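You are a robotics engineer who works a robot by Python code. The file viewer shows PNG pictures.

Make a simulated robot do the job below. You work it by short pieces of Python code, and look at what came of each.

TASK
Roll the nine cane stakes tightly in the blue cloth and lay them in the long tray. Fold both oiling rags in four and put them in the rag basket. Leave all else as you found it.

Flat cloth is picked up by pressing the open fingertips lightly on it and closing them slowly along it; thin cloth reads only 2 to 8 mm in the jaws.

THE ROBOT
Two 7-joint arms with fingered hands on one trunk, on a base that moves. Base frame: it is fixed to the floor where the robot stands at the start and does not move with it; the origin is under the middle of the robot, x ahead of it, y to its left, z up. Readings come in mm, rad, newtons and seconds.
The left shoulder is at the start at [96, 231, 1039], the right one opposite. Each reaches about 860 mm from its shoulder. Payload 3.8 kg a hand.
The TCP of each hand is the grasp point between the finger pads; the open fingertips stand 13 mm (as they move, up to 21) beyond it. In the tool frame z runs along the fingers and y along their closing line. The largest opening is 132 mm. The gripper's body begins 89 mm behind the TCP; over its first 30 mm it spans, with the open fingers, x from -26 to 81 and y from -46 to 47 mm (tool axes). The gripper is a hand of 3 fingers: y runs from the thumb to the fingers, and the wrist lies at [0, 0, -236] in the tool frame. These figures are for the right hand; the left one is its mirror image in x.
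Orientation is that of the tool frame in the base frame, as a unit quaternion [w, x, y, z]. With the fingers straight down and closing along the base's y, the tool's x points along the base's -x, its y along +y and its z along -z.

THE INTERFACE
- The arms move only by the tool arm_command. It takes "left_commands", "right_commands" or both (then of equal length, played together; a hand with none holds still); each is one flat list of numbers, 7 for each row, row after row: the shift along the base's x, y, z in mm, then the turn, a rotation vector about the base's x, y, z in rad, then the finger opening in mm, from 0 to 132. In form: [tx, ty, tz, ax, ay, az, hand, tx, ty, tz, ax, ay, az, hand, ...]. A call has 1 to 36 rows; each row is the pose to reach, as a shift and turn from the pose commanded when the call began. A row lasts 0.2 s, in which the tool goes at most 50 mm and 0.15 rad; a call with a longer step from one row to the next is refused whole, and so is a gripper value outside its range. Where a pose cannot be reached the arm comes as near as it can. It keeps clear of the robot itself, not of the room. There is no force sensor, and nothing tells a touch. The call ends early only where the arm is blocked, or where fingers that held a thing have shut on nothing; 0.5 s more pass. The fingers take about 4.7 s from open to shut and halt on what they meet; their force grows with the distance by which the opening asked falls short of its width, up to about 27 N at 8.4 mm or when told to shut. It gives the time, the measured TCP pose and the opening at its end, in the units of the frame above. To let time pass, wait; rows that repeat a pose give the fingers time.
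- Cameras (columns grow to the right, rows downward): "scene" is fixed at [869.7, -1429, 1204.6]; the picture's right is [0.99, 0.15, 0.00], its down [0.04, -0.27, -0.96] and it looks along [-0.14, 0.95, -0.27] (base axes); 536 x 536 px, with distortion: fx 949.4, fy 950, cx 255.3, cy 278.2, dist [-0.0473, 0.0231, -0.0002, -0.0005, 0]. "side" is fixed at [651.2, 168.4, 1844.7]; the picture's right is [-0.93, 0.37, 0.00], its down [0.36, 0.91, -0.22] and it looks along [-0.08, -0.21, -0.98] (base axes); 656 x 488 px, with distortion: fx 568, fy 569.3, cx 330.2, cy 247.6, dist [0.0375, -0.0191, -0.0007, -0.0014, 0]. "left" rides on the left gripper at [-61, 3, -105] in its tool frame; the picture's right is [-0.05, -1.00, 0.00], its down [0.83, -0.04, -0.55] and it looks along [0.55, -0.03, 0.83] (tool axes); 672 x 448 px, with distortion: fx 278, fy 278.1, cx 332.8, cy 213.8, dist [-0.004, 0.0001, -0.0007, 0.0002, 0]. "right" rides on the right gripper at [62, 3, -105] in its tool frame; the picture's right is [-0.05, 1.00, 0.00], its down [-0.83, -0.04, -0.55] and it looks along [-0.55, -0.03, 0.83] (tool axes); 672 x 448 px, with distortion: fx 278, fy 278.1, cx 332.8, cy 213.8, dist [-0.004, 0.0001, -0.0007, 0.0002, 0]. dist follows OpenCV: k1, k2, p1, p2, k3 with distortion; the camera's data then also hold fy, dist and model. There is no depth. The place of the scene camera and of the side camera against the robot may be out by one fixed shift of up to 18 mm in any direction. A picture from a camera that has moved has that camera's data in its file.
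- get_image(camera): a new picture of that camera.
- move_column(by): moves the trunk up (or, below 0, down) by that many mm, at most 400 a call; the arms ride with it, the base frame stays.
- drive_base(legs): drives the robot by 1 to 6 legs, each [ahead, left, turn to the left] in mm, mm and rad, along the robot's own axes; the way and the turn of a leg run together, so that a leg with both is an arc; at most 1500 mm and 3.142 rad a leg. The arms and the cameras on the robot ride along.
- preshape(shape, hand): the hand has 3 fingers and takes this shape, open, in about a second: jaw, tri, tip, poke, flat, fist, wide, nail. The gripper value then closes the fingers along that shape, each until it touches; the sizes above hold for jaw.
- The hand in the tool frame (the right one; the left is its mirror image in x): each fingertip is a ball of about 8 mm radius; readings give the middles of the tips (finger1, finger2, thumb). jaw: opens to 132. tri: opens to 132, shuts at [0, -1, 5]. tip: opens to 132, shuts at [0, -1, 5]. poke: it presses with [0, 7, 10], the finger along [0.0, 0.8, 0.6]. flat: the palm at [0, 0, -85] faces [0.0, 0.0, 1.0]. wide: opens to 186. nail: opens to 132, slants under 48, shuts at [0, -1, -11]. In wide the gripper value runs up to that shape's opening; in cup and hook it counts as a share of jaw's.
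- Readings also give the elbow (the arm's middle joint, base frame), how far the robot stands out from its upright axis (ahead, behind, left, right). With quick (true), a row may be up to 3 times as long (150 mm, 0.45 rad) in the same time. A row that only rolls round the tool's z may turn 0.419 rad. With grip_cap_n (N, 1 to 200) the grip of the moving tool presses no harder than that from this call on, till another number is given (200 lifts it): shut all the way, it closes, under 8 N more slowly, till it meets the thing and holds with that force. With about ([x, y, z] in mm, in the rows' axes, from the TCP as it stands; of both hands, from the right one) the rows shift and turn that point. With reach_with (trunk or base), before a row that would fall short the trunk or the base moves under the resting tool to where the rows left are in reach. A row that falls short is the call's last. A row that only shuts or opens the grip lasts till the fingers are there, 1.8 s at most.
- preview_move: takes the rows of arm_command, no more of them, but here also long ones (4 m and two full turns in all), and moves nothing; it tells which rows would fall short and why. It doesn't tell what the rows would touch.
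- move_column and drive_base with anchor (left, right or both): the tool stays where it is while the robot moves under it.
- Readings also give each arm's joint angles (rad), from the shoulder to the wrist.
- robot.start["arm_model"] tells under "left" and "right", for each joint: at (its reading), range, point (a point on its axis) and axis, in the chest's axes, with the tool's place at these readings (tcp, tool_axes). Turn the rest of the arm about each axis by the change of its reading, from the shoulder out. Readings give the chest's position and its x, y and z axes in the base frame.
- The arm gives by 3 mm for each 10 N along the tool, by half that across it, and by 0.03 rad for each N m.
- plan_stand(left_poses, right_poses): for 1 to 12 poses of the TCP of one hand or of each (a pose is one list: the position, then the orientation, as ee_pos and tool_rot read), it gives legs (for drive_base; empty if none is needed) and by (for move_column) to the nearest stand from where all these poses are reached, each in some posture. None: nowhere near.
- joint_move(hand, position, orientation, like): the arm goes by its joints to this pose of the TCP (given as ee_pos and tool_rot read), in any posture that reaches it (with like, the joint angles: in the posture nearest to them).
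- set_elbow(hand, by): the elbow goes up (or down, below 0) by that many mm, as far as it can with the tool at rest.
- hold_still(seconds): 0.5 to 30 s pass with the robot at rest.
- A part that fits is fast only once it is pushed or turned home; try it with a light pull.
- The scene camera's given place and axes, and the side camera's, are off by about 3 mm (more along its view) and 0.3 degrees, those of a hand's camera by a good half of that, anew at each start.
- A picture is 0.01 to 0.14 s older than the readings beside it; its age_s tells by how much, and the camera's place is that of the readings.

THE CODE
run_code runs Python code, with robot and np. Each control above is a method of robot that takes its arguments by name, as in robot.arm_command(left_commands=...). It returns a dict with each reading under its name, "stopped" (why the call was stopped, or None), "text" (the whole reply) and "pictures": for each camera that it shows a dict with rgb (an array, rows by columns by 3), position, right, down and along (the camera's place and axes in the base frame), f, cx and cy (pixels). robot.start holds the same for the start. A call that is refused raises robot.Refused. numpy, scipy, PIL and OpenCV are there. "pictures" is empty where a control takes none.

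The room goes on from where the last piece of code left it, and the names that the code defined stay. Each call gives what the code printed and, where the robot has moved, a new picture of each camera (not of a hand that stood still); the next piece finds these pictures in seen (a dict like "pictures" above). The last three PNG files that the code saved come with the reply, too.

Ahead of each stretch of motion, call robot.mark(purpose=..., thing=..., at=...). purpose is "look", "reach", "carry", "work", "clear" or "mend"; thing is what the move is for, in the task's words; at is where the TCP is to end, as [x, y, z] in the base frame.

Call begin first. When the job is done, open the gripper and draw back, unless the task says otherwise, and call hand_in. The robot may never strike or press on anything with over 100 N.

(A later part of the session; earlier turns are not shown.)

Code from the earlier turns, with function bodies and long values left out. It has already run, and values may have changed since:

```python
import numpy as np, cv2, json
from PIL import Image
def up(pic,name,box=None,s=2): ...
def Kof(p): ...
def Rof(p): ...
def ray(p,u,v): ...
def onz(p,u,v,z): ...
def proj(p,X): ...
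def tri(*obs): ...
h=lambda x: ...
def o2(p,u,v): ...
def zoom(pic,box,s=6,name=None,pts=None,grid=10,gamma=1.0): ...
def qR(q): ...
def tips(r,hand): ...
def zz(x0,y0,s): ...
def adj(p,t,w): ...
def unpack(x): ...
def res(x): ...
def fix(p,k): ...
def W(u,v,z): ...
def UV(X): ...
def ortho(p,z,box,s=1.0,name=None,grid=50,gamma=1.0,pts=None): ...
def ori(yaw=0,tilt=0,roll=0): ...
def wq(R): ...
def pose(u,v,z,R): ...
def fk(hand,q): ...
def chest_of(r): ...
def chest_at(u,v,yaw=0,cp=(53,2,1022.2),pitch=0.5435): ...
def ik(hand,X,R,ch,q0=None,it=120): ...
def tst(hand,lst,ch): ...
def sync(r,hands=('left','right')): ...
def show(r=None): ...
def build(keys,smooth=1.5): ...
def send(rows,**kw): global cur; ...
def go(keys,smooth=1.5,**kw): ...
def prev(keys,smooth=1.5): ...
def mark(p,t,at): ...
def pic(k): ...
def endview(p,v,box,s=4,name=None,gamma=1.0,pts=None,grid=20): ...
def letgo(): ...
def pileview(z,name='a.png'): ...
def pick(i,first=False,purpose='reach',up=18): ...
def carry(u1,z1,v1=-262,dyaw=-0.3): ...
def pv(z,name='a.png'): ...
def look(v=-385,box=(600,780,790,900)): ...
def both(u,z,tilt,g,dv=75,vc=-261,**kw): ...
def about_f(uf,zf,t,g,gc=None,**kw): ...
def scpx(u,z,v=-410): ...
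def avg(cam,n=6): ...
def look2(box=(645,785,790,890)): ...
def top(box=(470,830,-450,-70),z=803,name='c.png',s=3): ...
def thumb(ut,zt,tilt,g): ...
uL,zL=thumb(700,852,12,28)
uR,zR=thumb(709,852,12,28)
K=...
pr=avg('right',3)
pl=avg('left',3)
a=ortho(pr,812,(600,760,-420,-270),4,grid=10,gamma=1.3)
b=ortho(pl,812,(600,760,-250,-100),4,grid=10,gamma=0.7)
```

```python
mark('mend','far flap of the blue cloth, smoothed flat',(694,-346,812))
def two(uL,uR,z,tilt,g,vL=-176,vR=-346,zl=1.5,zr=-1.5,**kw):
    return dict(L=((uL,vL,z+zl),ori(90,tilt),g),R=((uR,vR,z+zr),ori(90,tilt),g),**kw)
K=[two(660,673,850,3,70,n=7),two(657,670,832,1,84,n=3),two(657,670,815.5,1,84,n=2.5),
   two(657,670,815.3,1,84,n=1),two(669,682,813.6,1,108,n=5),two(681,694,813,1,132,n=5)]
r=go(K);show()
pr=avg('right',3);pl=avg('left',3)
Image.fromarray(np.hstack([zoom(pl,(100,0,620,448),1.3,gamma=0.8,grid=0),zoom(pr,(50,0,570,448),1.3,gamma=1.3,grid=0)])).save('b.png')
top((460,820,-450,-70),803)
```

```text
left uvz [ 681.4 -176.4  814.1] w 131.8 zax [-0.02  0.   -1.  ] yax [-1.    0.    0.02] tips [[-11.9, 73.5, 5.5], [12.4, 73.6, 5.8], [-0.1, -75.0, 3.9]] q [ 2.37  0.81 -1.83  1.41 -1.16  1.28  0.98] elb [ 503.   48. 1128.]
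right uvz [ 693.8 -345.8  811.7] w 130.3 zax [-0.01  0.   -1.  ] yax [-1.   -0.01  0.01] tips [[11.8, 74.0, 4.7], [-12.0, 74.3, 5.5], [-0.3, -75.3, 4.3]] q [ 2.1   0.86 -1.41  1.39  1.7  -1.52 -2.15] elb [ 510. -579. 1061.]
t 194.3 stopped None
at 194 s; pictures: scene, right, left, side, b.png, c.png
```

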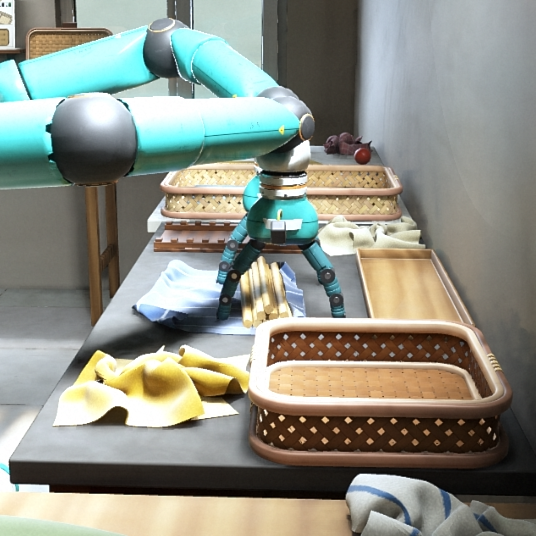

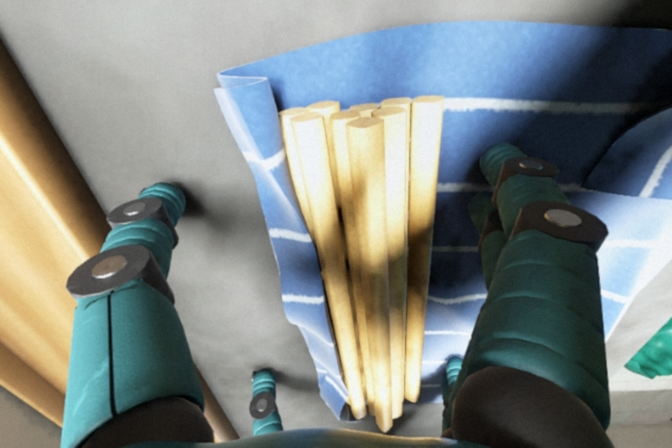

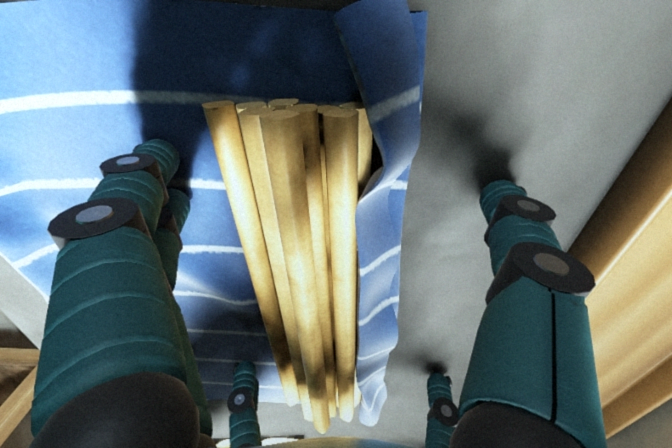

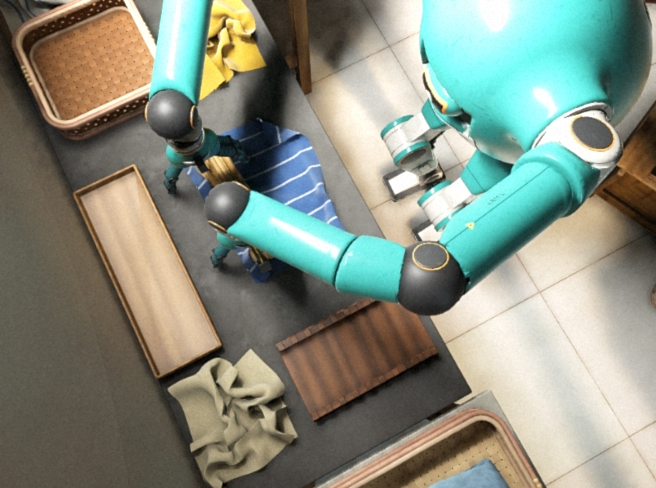

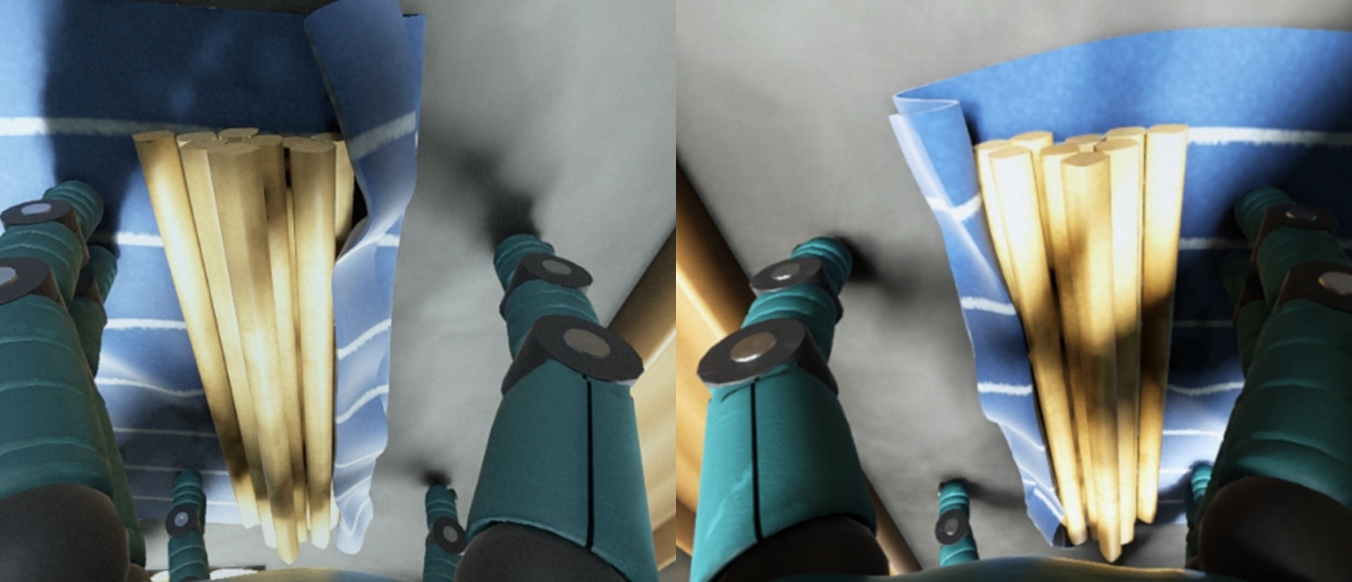

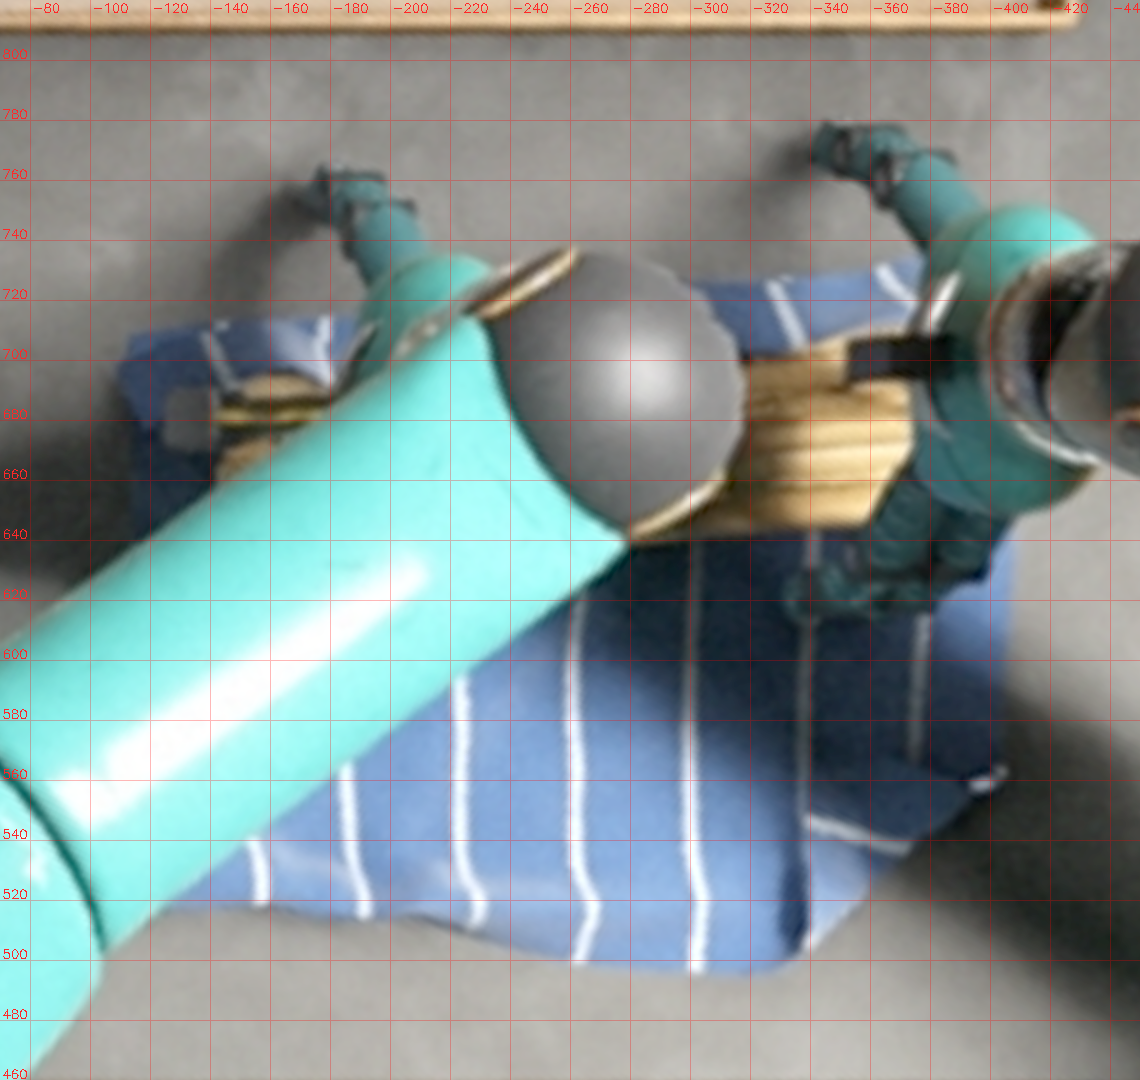

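```python
K=[two(676,689,836,4,132,n=1.5),two(634,647,838,7,132,n=2),two(633,646,819.3,7,132,n=3),
   two(633,646,819.3,7,132,n=1),two(683,696,819,7,132,n=7)]
r=go(K);show()
pr=avg('right',3);pl=avg('left',3)
Image.fromarray(np.hstack([zoom(pl,(100,0,620,448),1.3,gamma=0.8,grid=0),zoom(pr,(50,0,570,448),1.3,gamma=1.3,grid=0)])).save('b.png')
top((460,820,-450,-70),803)
```

```text
left uvz [ 683.4 -176.7  822.5] w 131.0 zax [-0.12 -0.   -0.99] yax [-0.99  0.    0.12] tips [[-11.9, 73.5, 5.5], [12.4, 73.6, 5.8], [-0.1, -75.0, 3.9]] q [ 2.34  0.77 -1.79  1.27 -1.08  1.4   0.88] elb [ 509.   36. 1116.]
right uvz [ 695.7 -346.2  818.2] w 131.4 zax [-0.11 -0.   -0.99] yax [-0.99 -0.01  0.11] tips [[11.8, 74.0, 4.7], [-12.0, 74.3, 5.5], [-0.2, -76.8, 4.2]] q [ 2.1   0.8  -1.4   1.24  1.77 -1.61 -2.24] elb [ 516. -561. 1058.]
t 198.0 stopped None
at 198 s; pictures: scene, right, left, side, b.png, c.png
```

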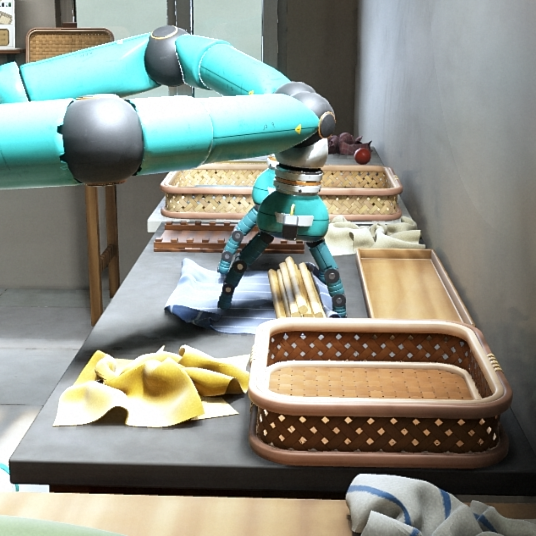

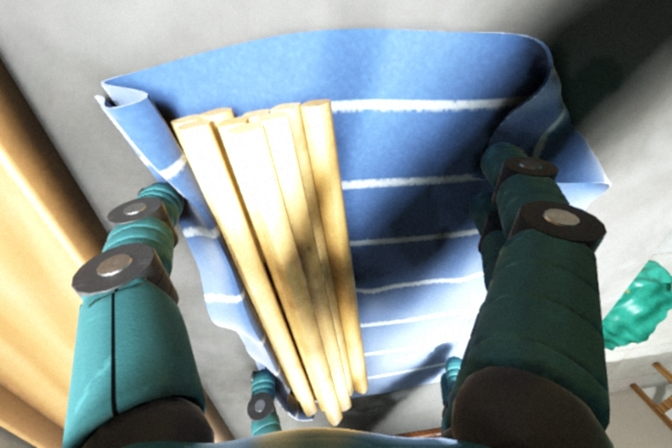

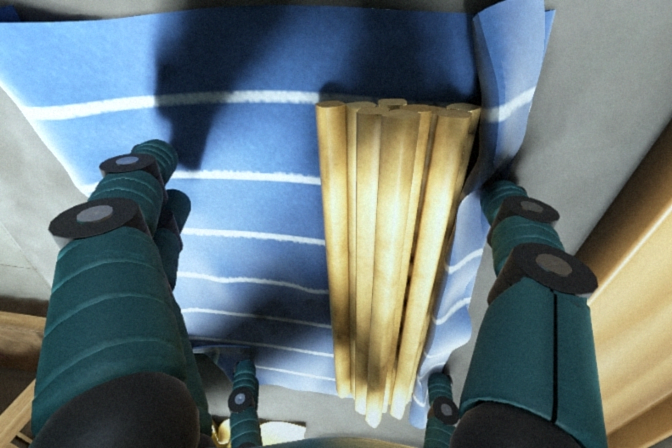

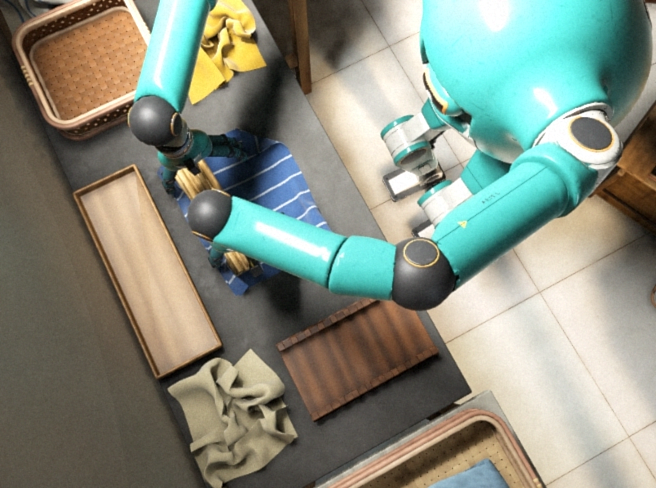

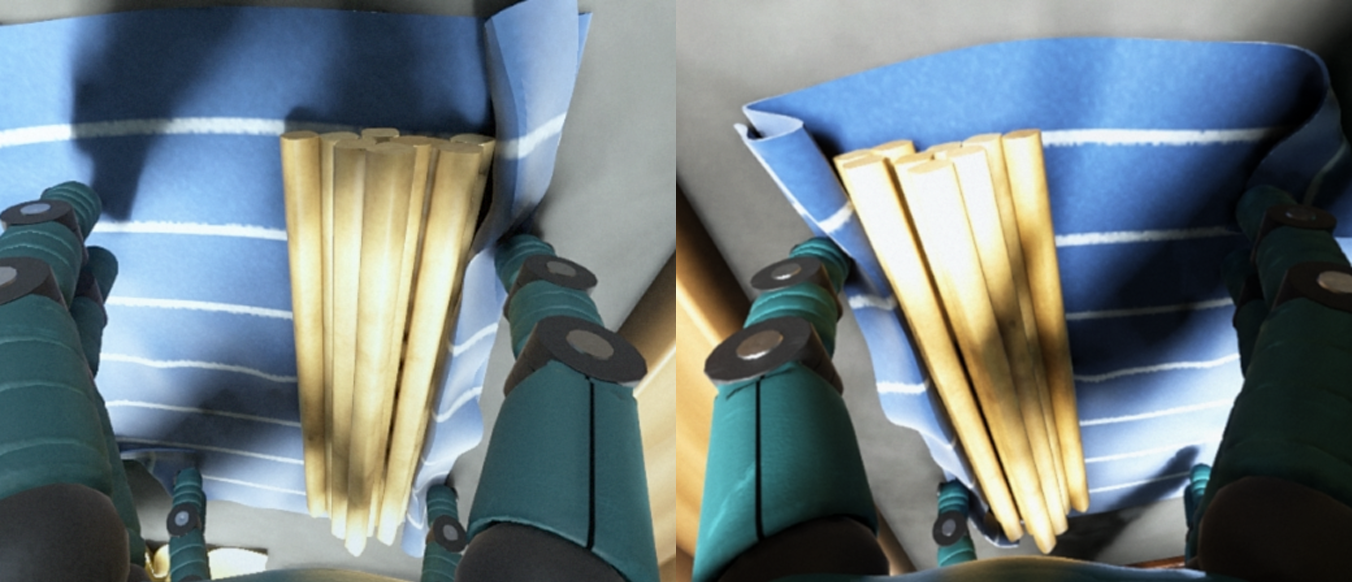

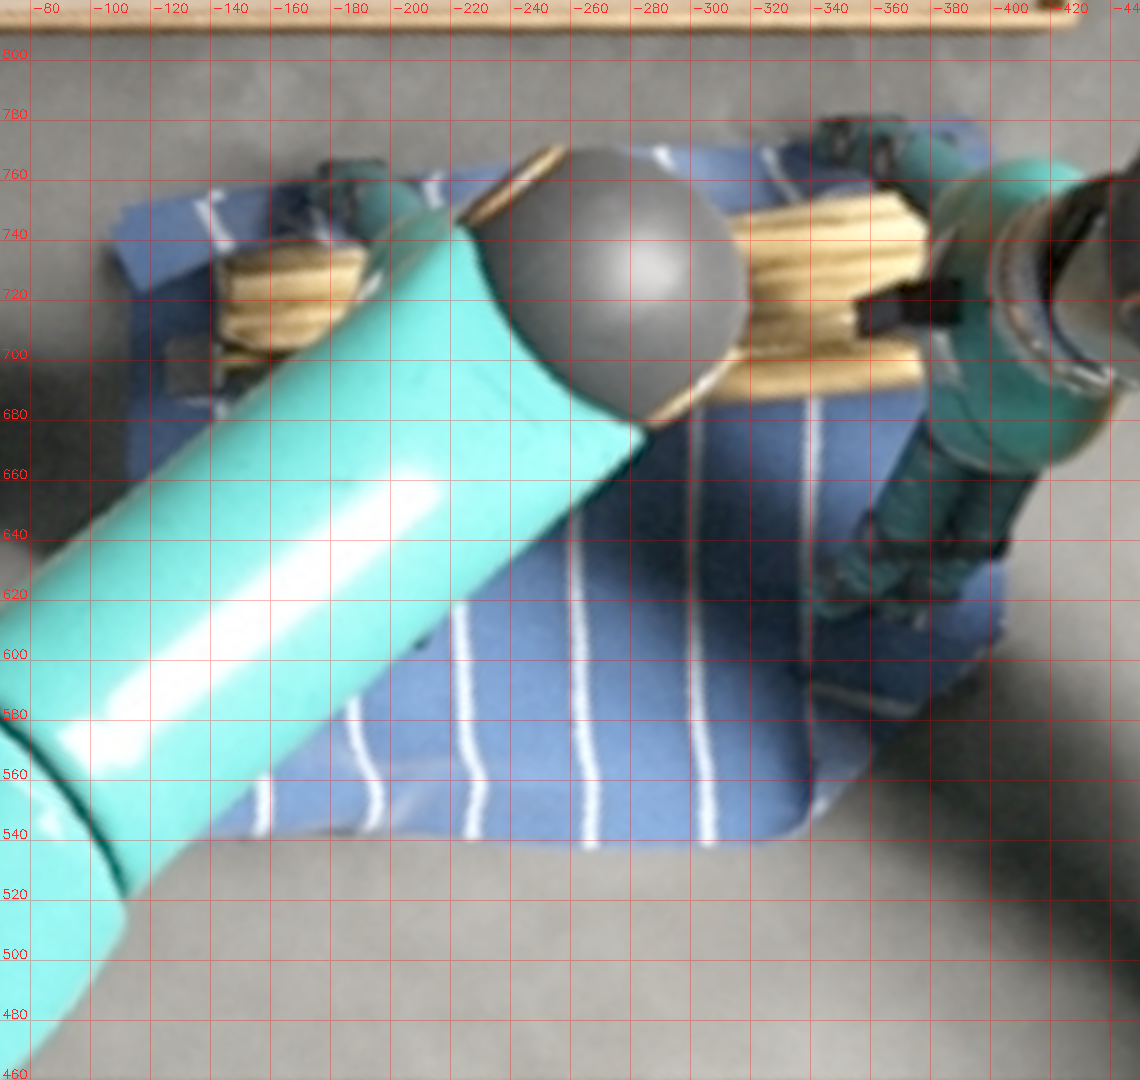

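```python
def tw(L,R,tilt,g,vL=-176,vR=-346,**kw):
    return dict(L=((L[0],vL,L[1]),ori(90,tilt),g),R=((R[0],vR,R[1]),ori(90,tilt),g),**kw)
K=[tw((705,819),(717.5,815.3),6,88,n=8),
   tw((704.5,810.8),(717,807),-1.3,88,n=3),
   tw((704.5,810.8),(717,807),-1.3,88,n=1),
   tw((682.5,810.8),(695,807),-1.0,132,n=9)]
r=go(K);show()
def hands2():
    pr=avg('right',3);pl=avg('left',3)
    Image.fromarray(np.hstack([zoom(pl,(100,0,620,448),1.3,gamma=0.8,grid=0),zoom(pr,(50,0,570,448),1.3,gamma=1.3,grid=0)])).save('b.png')
    return pl,pr
pl,pr=hands2()
top((460,820,-450,-70),803)
```

```text
left uvz [ 682.6 -176.7  813.7] w 132.1 zax [ 0.01  0.   -1.  ] yax [-1.    0.   -0.01] tips [[-11.7, 77.0, 4.8], [11.8, 76.0, 4.5], [-0.1, -75.0, 3.9]] q [ 2.38  0.81 -1.84  1.43 -1.18  1.26  1.  ] elb [ 503.   49. 1128.]
right uvz [ 694.2 -345.3  809.9] w 132.1 zax [ 0.  0. -1.] yax [-1. -0. -0.] tips [[12.0, 76.6, 4.8], [-11.6, 77.4, 4.0], [-0.4, -74.8, 4.0]] q [ 2.1   0.87 -1.41  1.41  1.69 -1.5  -2.14] elb [ 510. -581. 1060.]
t 203.1 stopped None
at 203 s; pictures: scene, right, left, side, b.png, c.png
```

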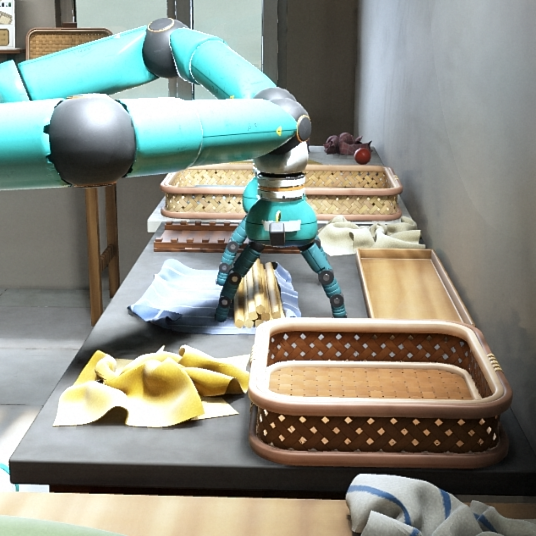

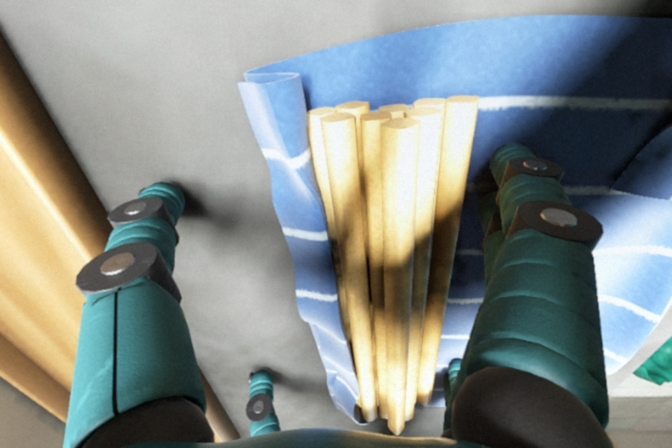

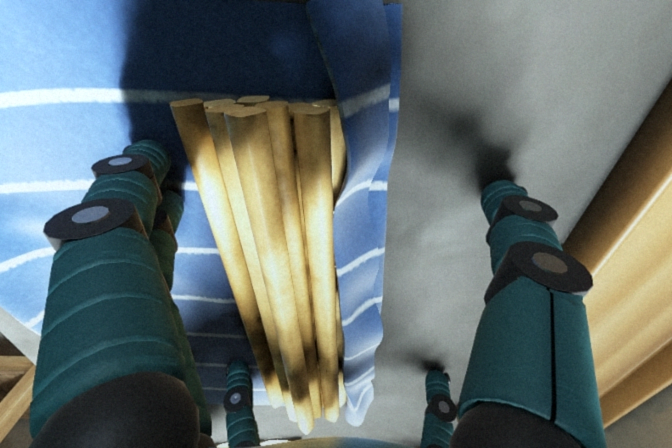

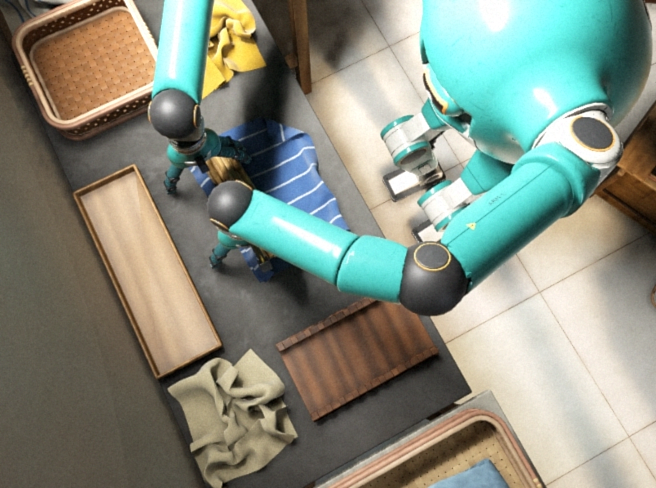

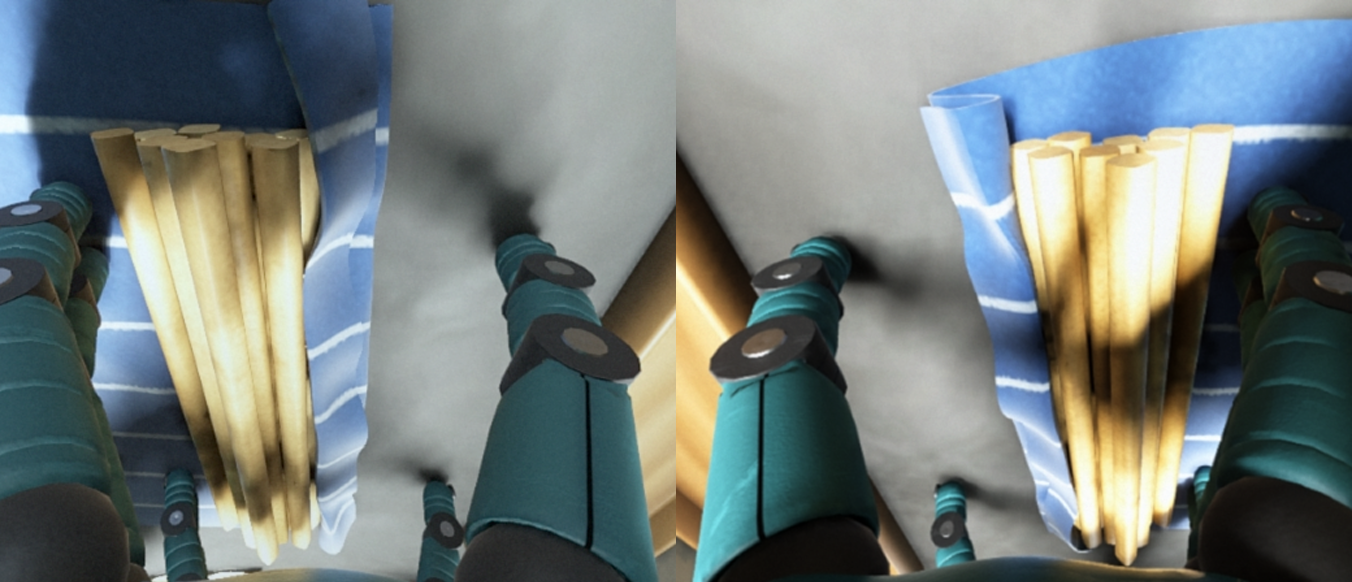

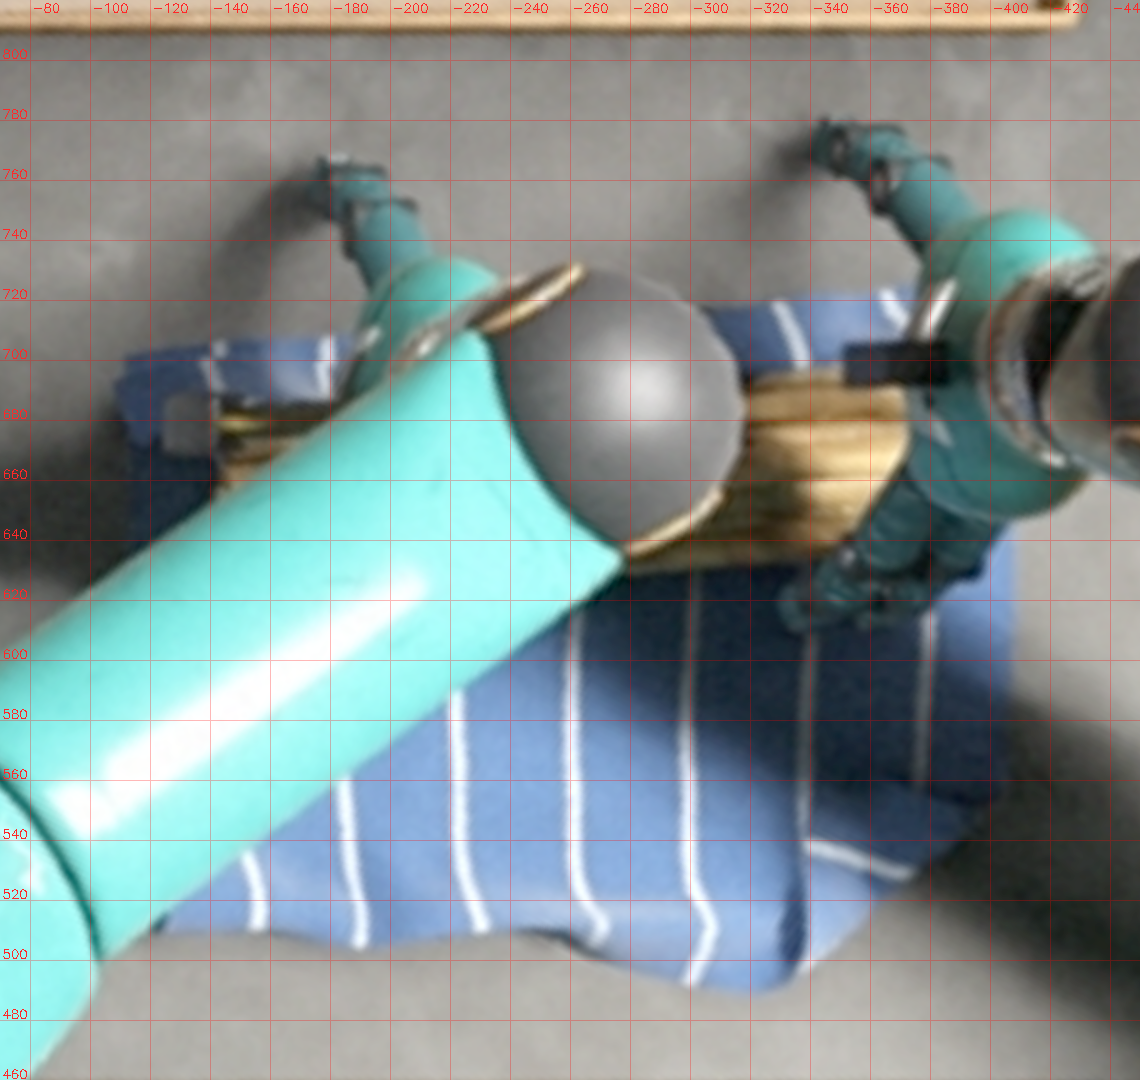

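```python
ps=avg('scene');pd=avg('side')
endview(ps,-385,(620,760,790,900),8,'a.png',grid=10,gamma=2.2)
Image.fromarray(np.hstack([zoom(pl,(290,0,430,440),2.6,gamma=0.9,grid=20),zoom(pr,(220,0,380,440),2.6,gamma=1.5,grid=20)])).save('b.png')
zoom(pd,(170,130,300,300),6,'c.png',grid=10,gamma=0.7)
```

```text
at 203 s; pictures: a.png, b.png, c.png
```

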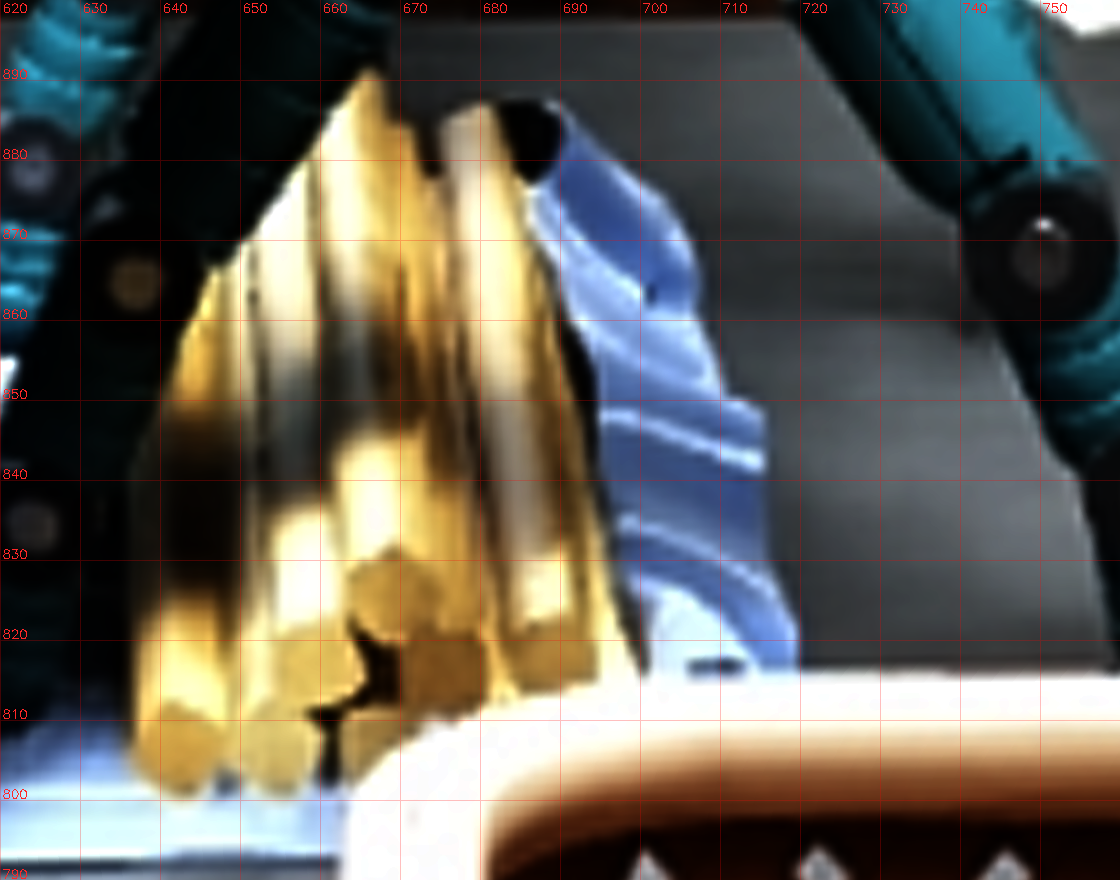

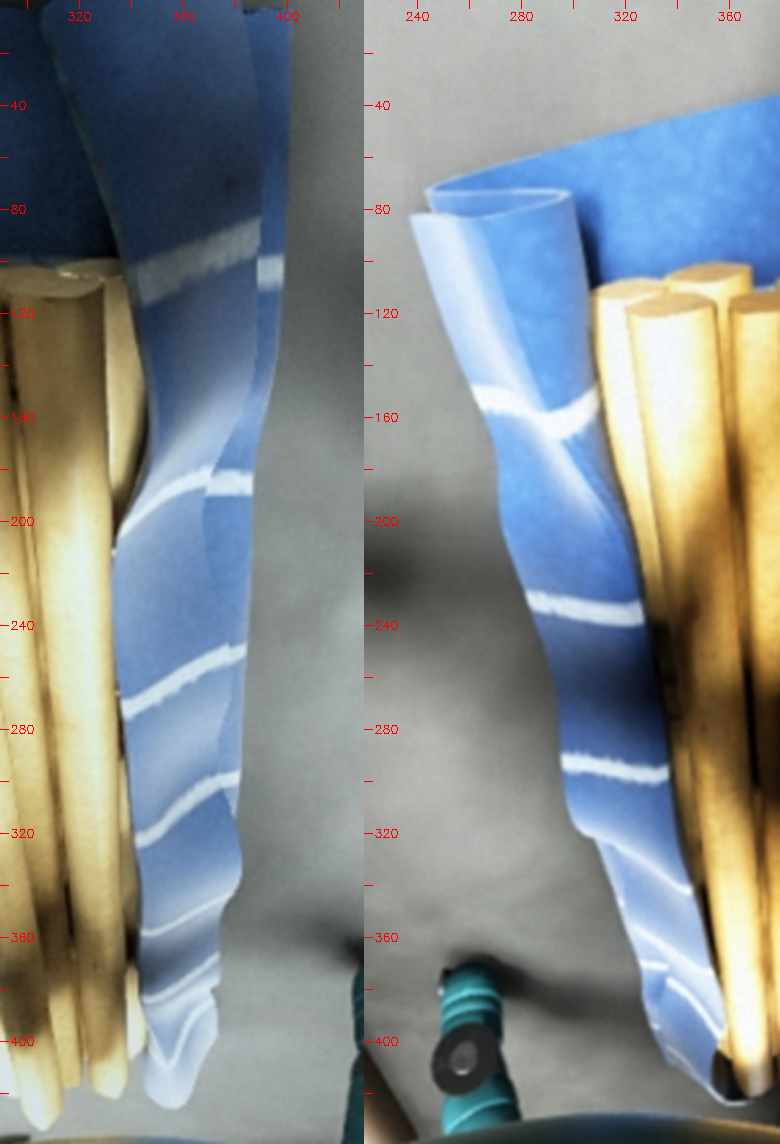

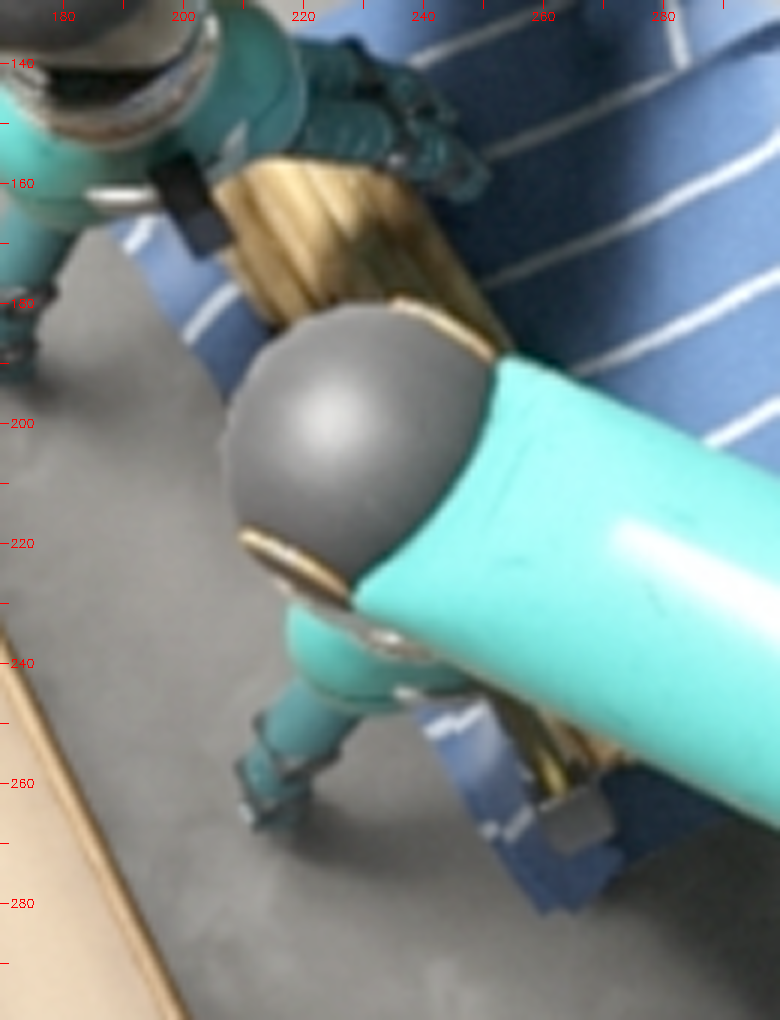

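```python
mark('mend','cane stakes, nudged to open the pleat',(700,-268,819.5))
K=[dict(R=((690,-335,828),ori(90,-3),132),n=1.5),dict(R=((687,-272,829),ori(90,-6),132),n=2),dict(R=((688,-268,820.5),ori(90,-6),132),n=1.5),
   dict(R=((701,-268,819.3),ori(90,-6),106),n=6)]
r=go(K);show()
pl,pr=hands2()
top((460,820,-450,-70),803)
endview(avg('scene'),-385,(620,800,790,900),6,'a.png',grid=10,gamma=1.6)
```

```text
left uvz [ 681.6 -177.1  814.2] w 131.8 zax [ 0.  0. -1.] yax [-1.  0. -0.] tips [[-11.5, 74.2, 6.0], [12.1, 73.1, 4.7], [-0.1, -75.0, 3.9]] q [ 2.37  0.81 -1.84  1.43 -1.17  1.26  1.  ] elb [ 503.   48. 1129.]
right uvz [ 700.6 -267.7  819.9] w 104.8 zax [ 0.11  0.   -0.99] yax [-0.99 -0.   -0.11] tips [[12.2, 60.8, 5.7], [-11.8, 60.3, 4.6], [-0.2, -62.7, 4.9]] q [ 2.15  0.7  -1.42  1.35  1.61 -1.47 -2.01] elb [ 522. -524. 1066.]
t 207.1 stopped None
at 207 s; pictures: scene, right, side, b.png, c.png, a.png
```

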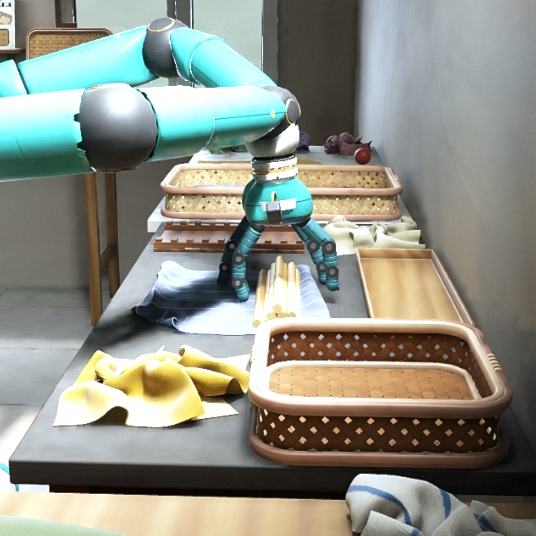

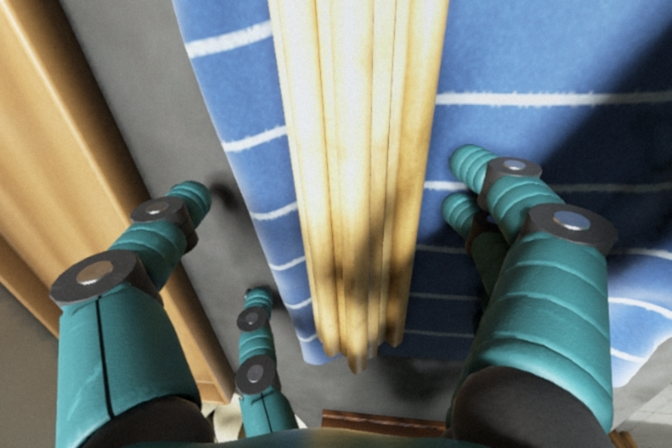

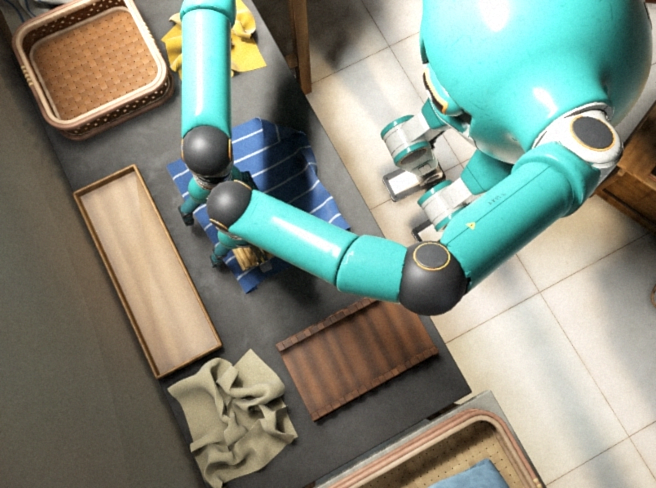

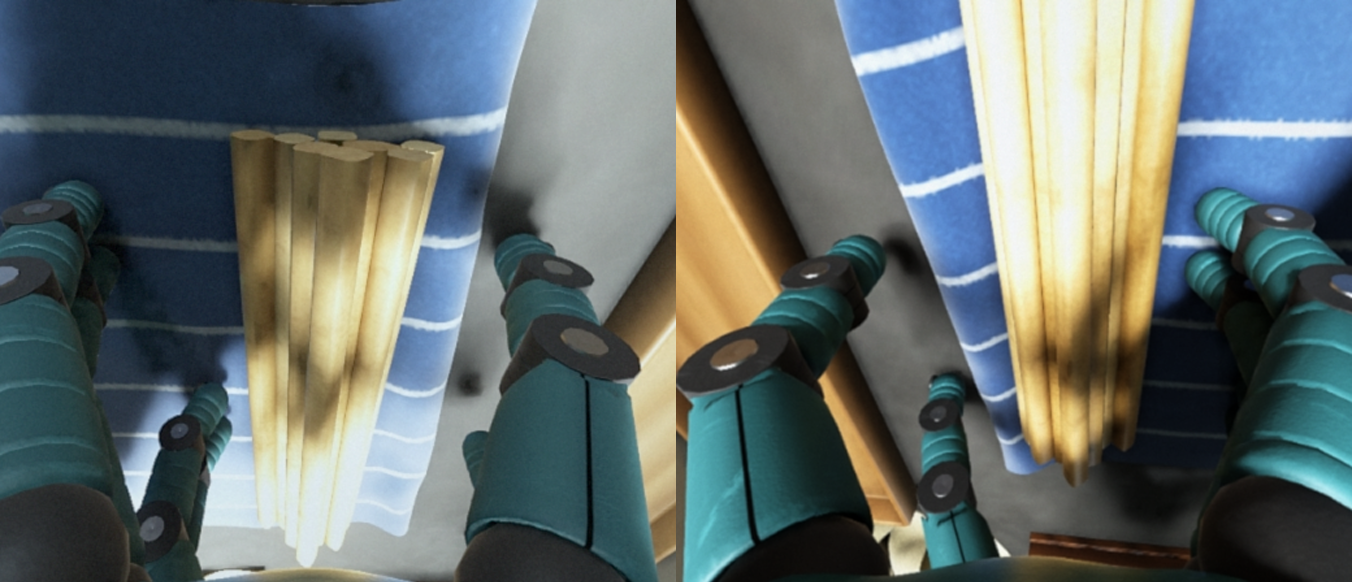

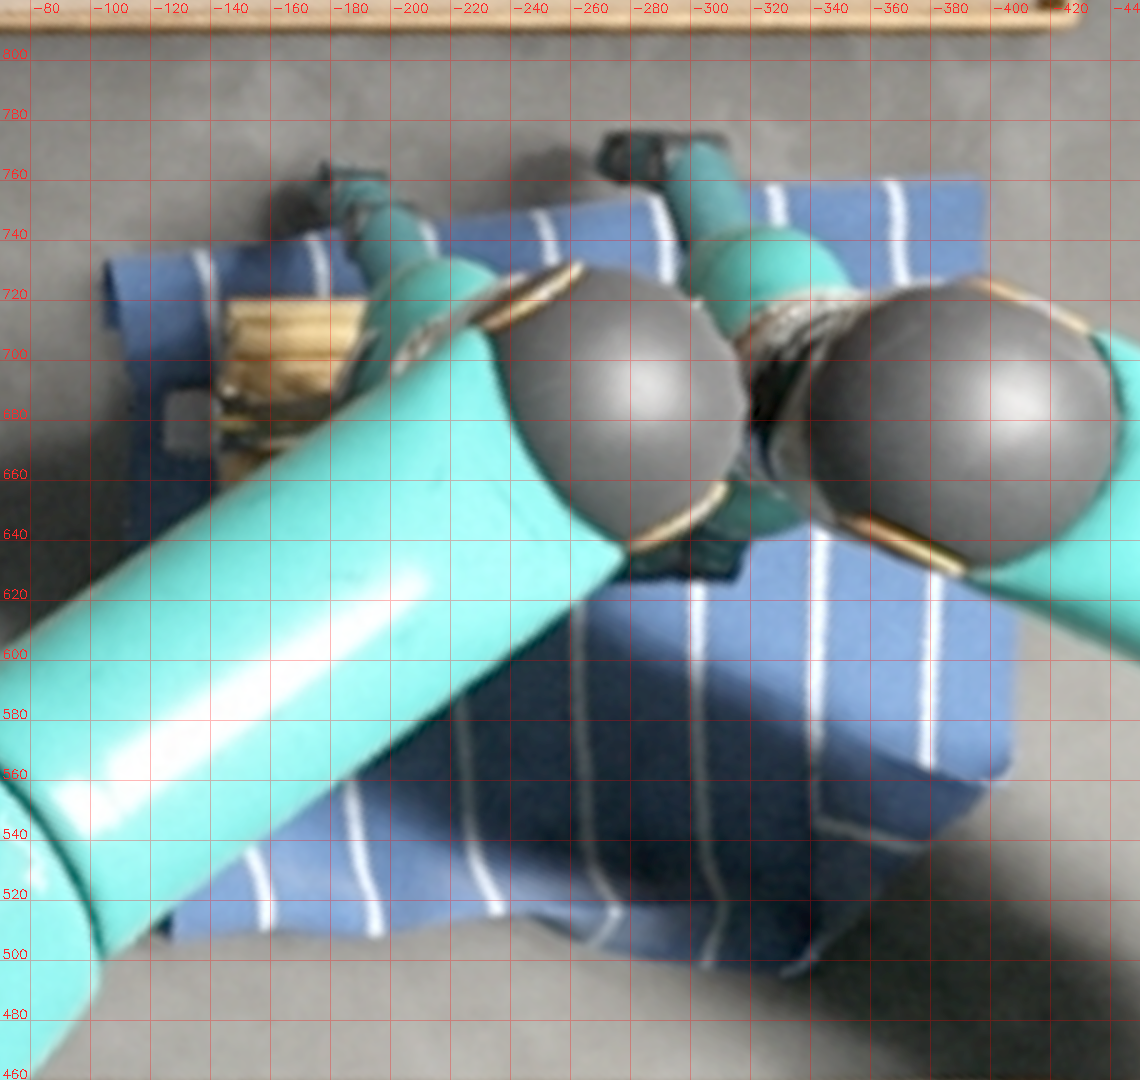

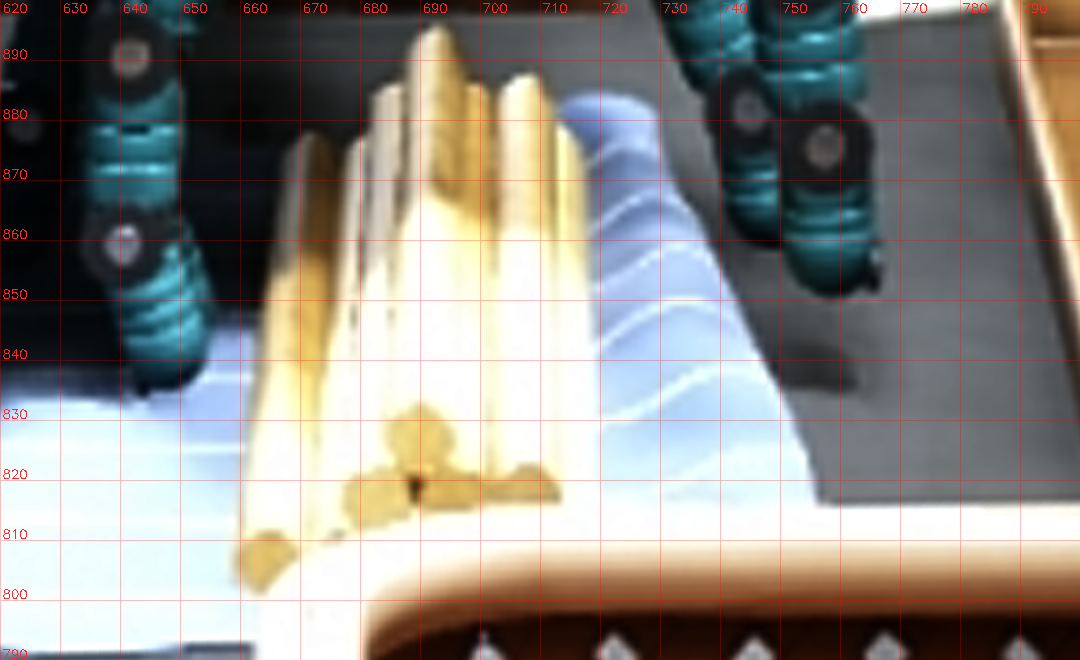

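```python
mark('mend','blue cloth, far hem drawn flat',(664,-268,816))
K=[dict(L=((681,-176,820),ori(90,-6.5),132),R=((699,-268,815.5),ori(90,-6),106),n=2.5),
   dict(L=((645,-176,820),ori(90,-6.5),132),R=((663,-268,815.5),ori(90,-6),106),n=5)]
r=go(K);show()
pl,pr=hands2()
top((440,820,-450,-70),803)
endview(avg('scene'),-385,(600,780,790,900),6,'a.png',grid=10,gamma=1.6)
```

```text
left uvz [ 645.1 -177.2  821.6] w 131.8 zax [ 0.11 -0.   -0.99] yax [-0.99  0.   -0.11] tips [[-11.7, 75.5, 4.4], [12.2, 74.6, 4.7], [-0.1, -75.0, 3.9]] q [ 2.45  0.91 -1.87  1.72 -1.3   1.16  1.22] elb [ 488.   73. 1154.]
right uvz [ 663.3 -267.8  817.4] w 105.5 zax [ 0.1   0.   -0.99] yax [-0.99 -0.   -0.1 ] tips [[12.2, 60.8, 5.7], [-11.8, 60.3, 4.6], [-0.2, -62.7, 4.9]] q [ 2.16  0.75 -1.43  1.53  1.61 -1.46 -1.88] elb [ 518. -542. 1071.]
t 209.3 stopped None
at 210 s; pictures: scene, right, left, side, b.png, c.png, a.png
```

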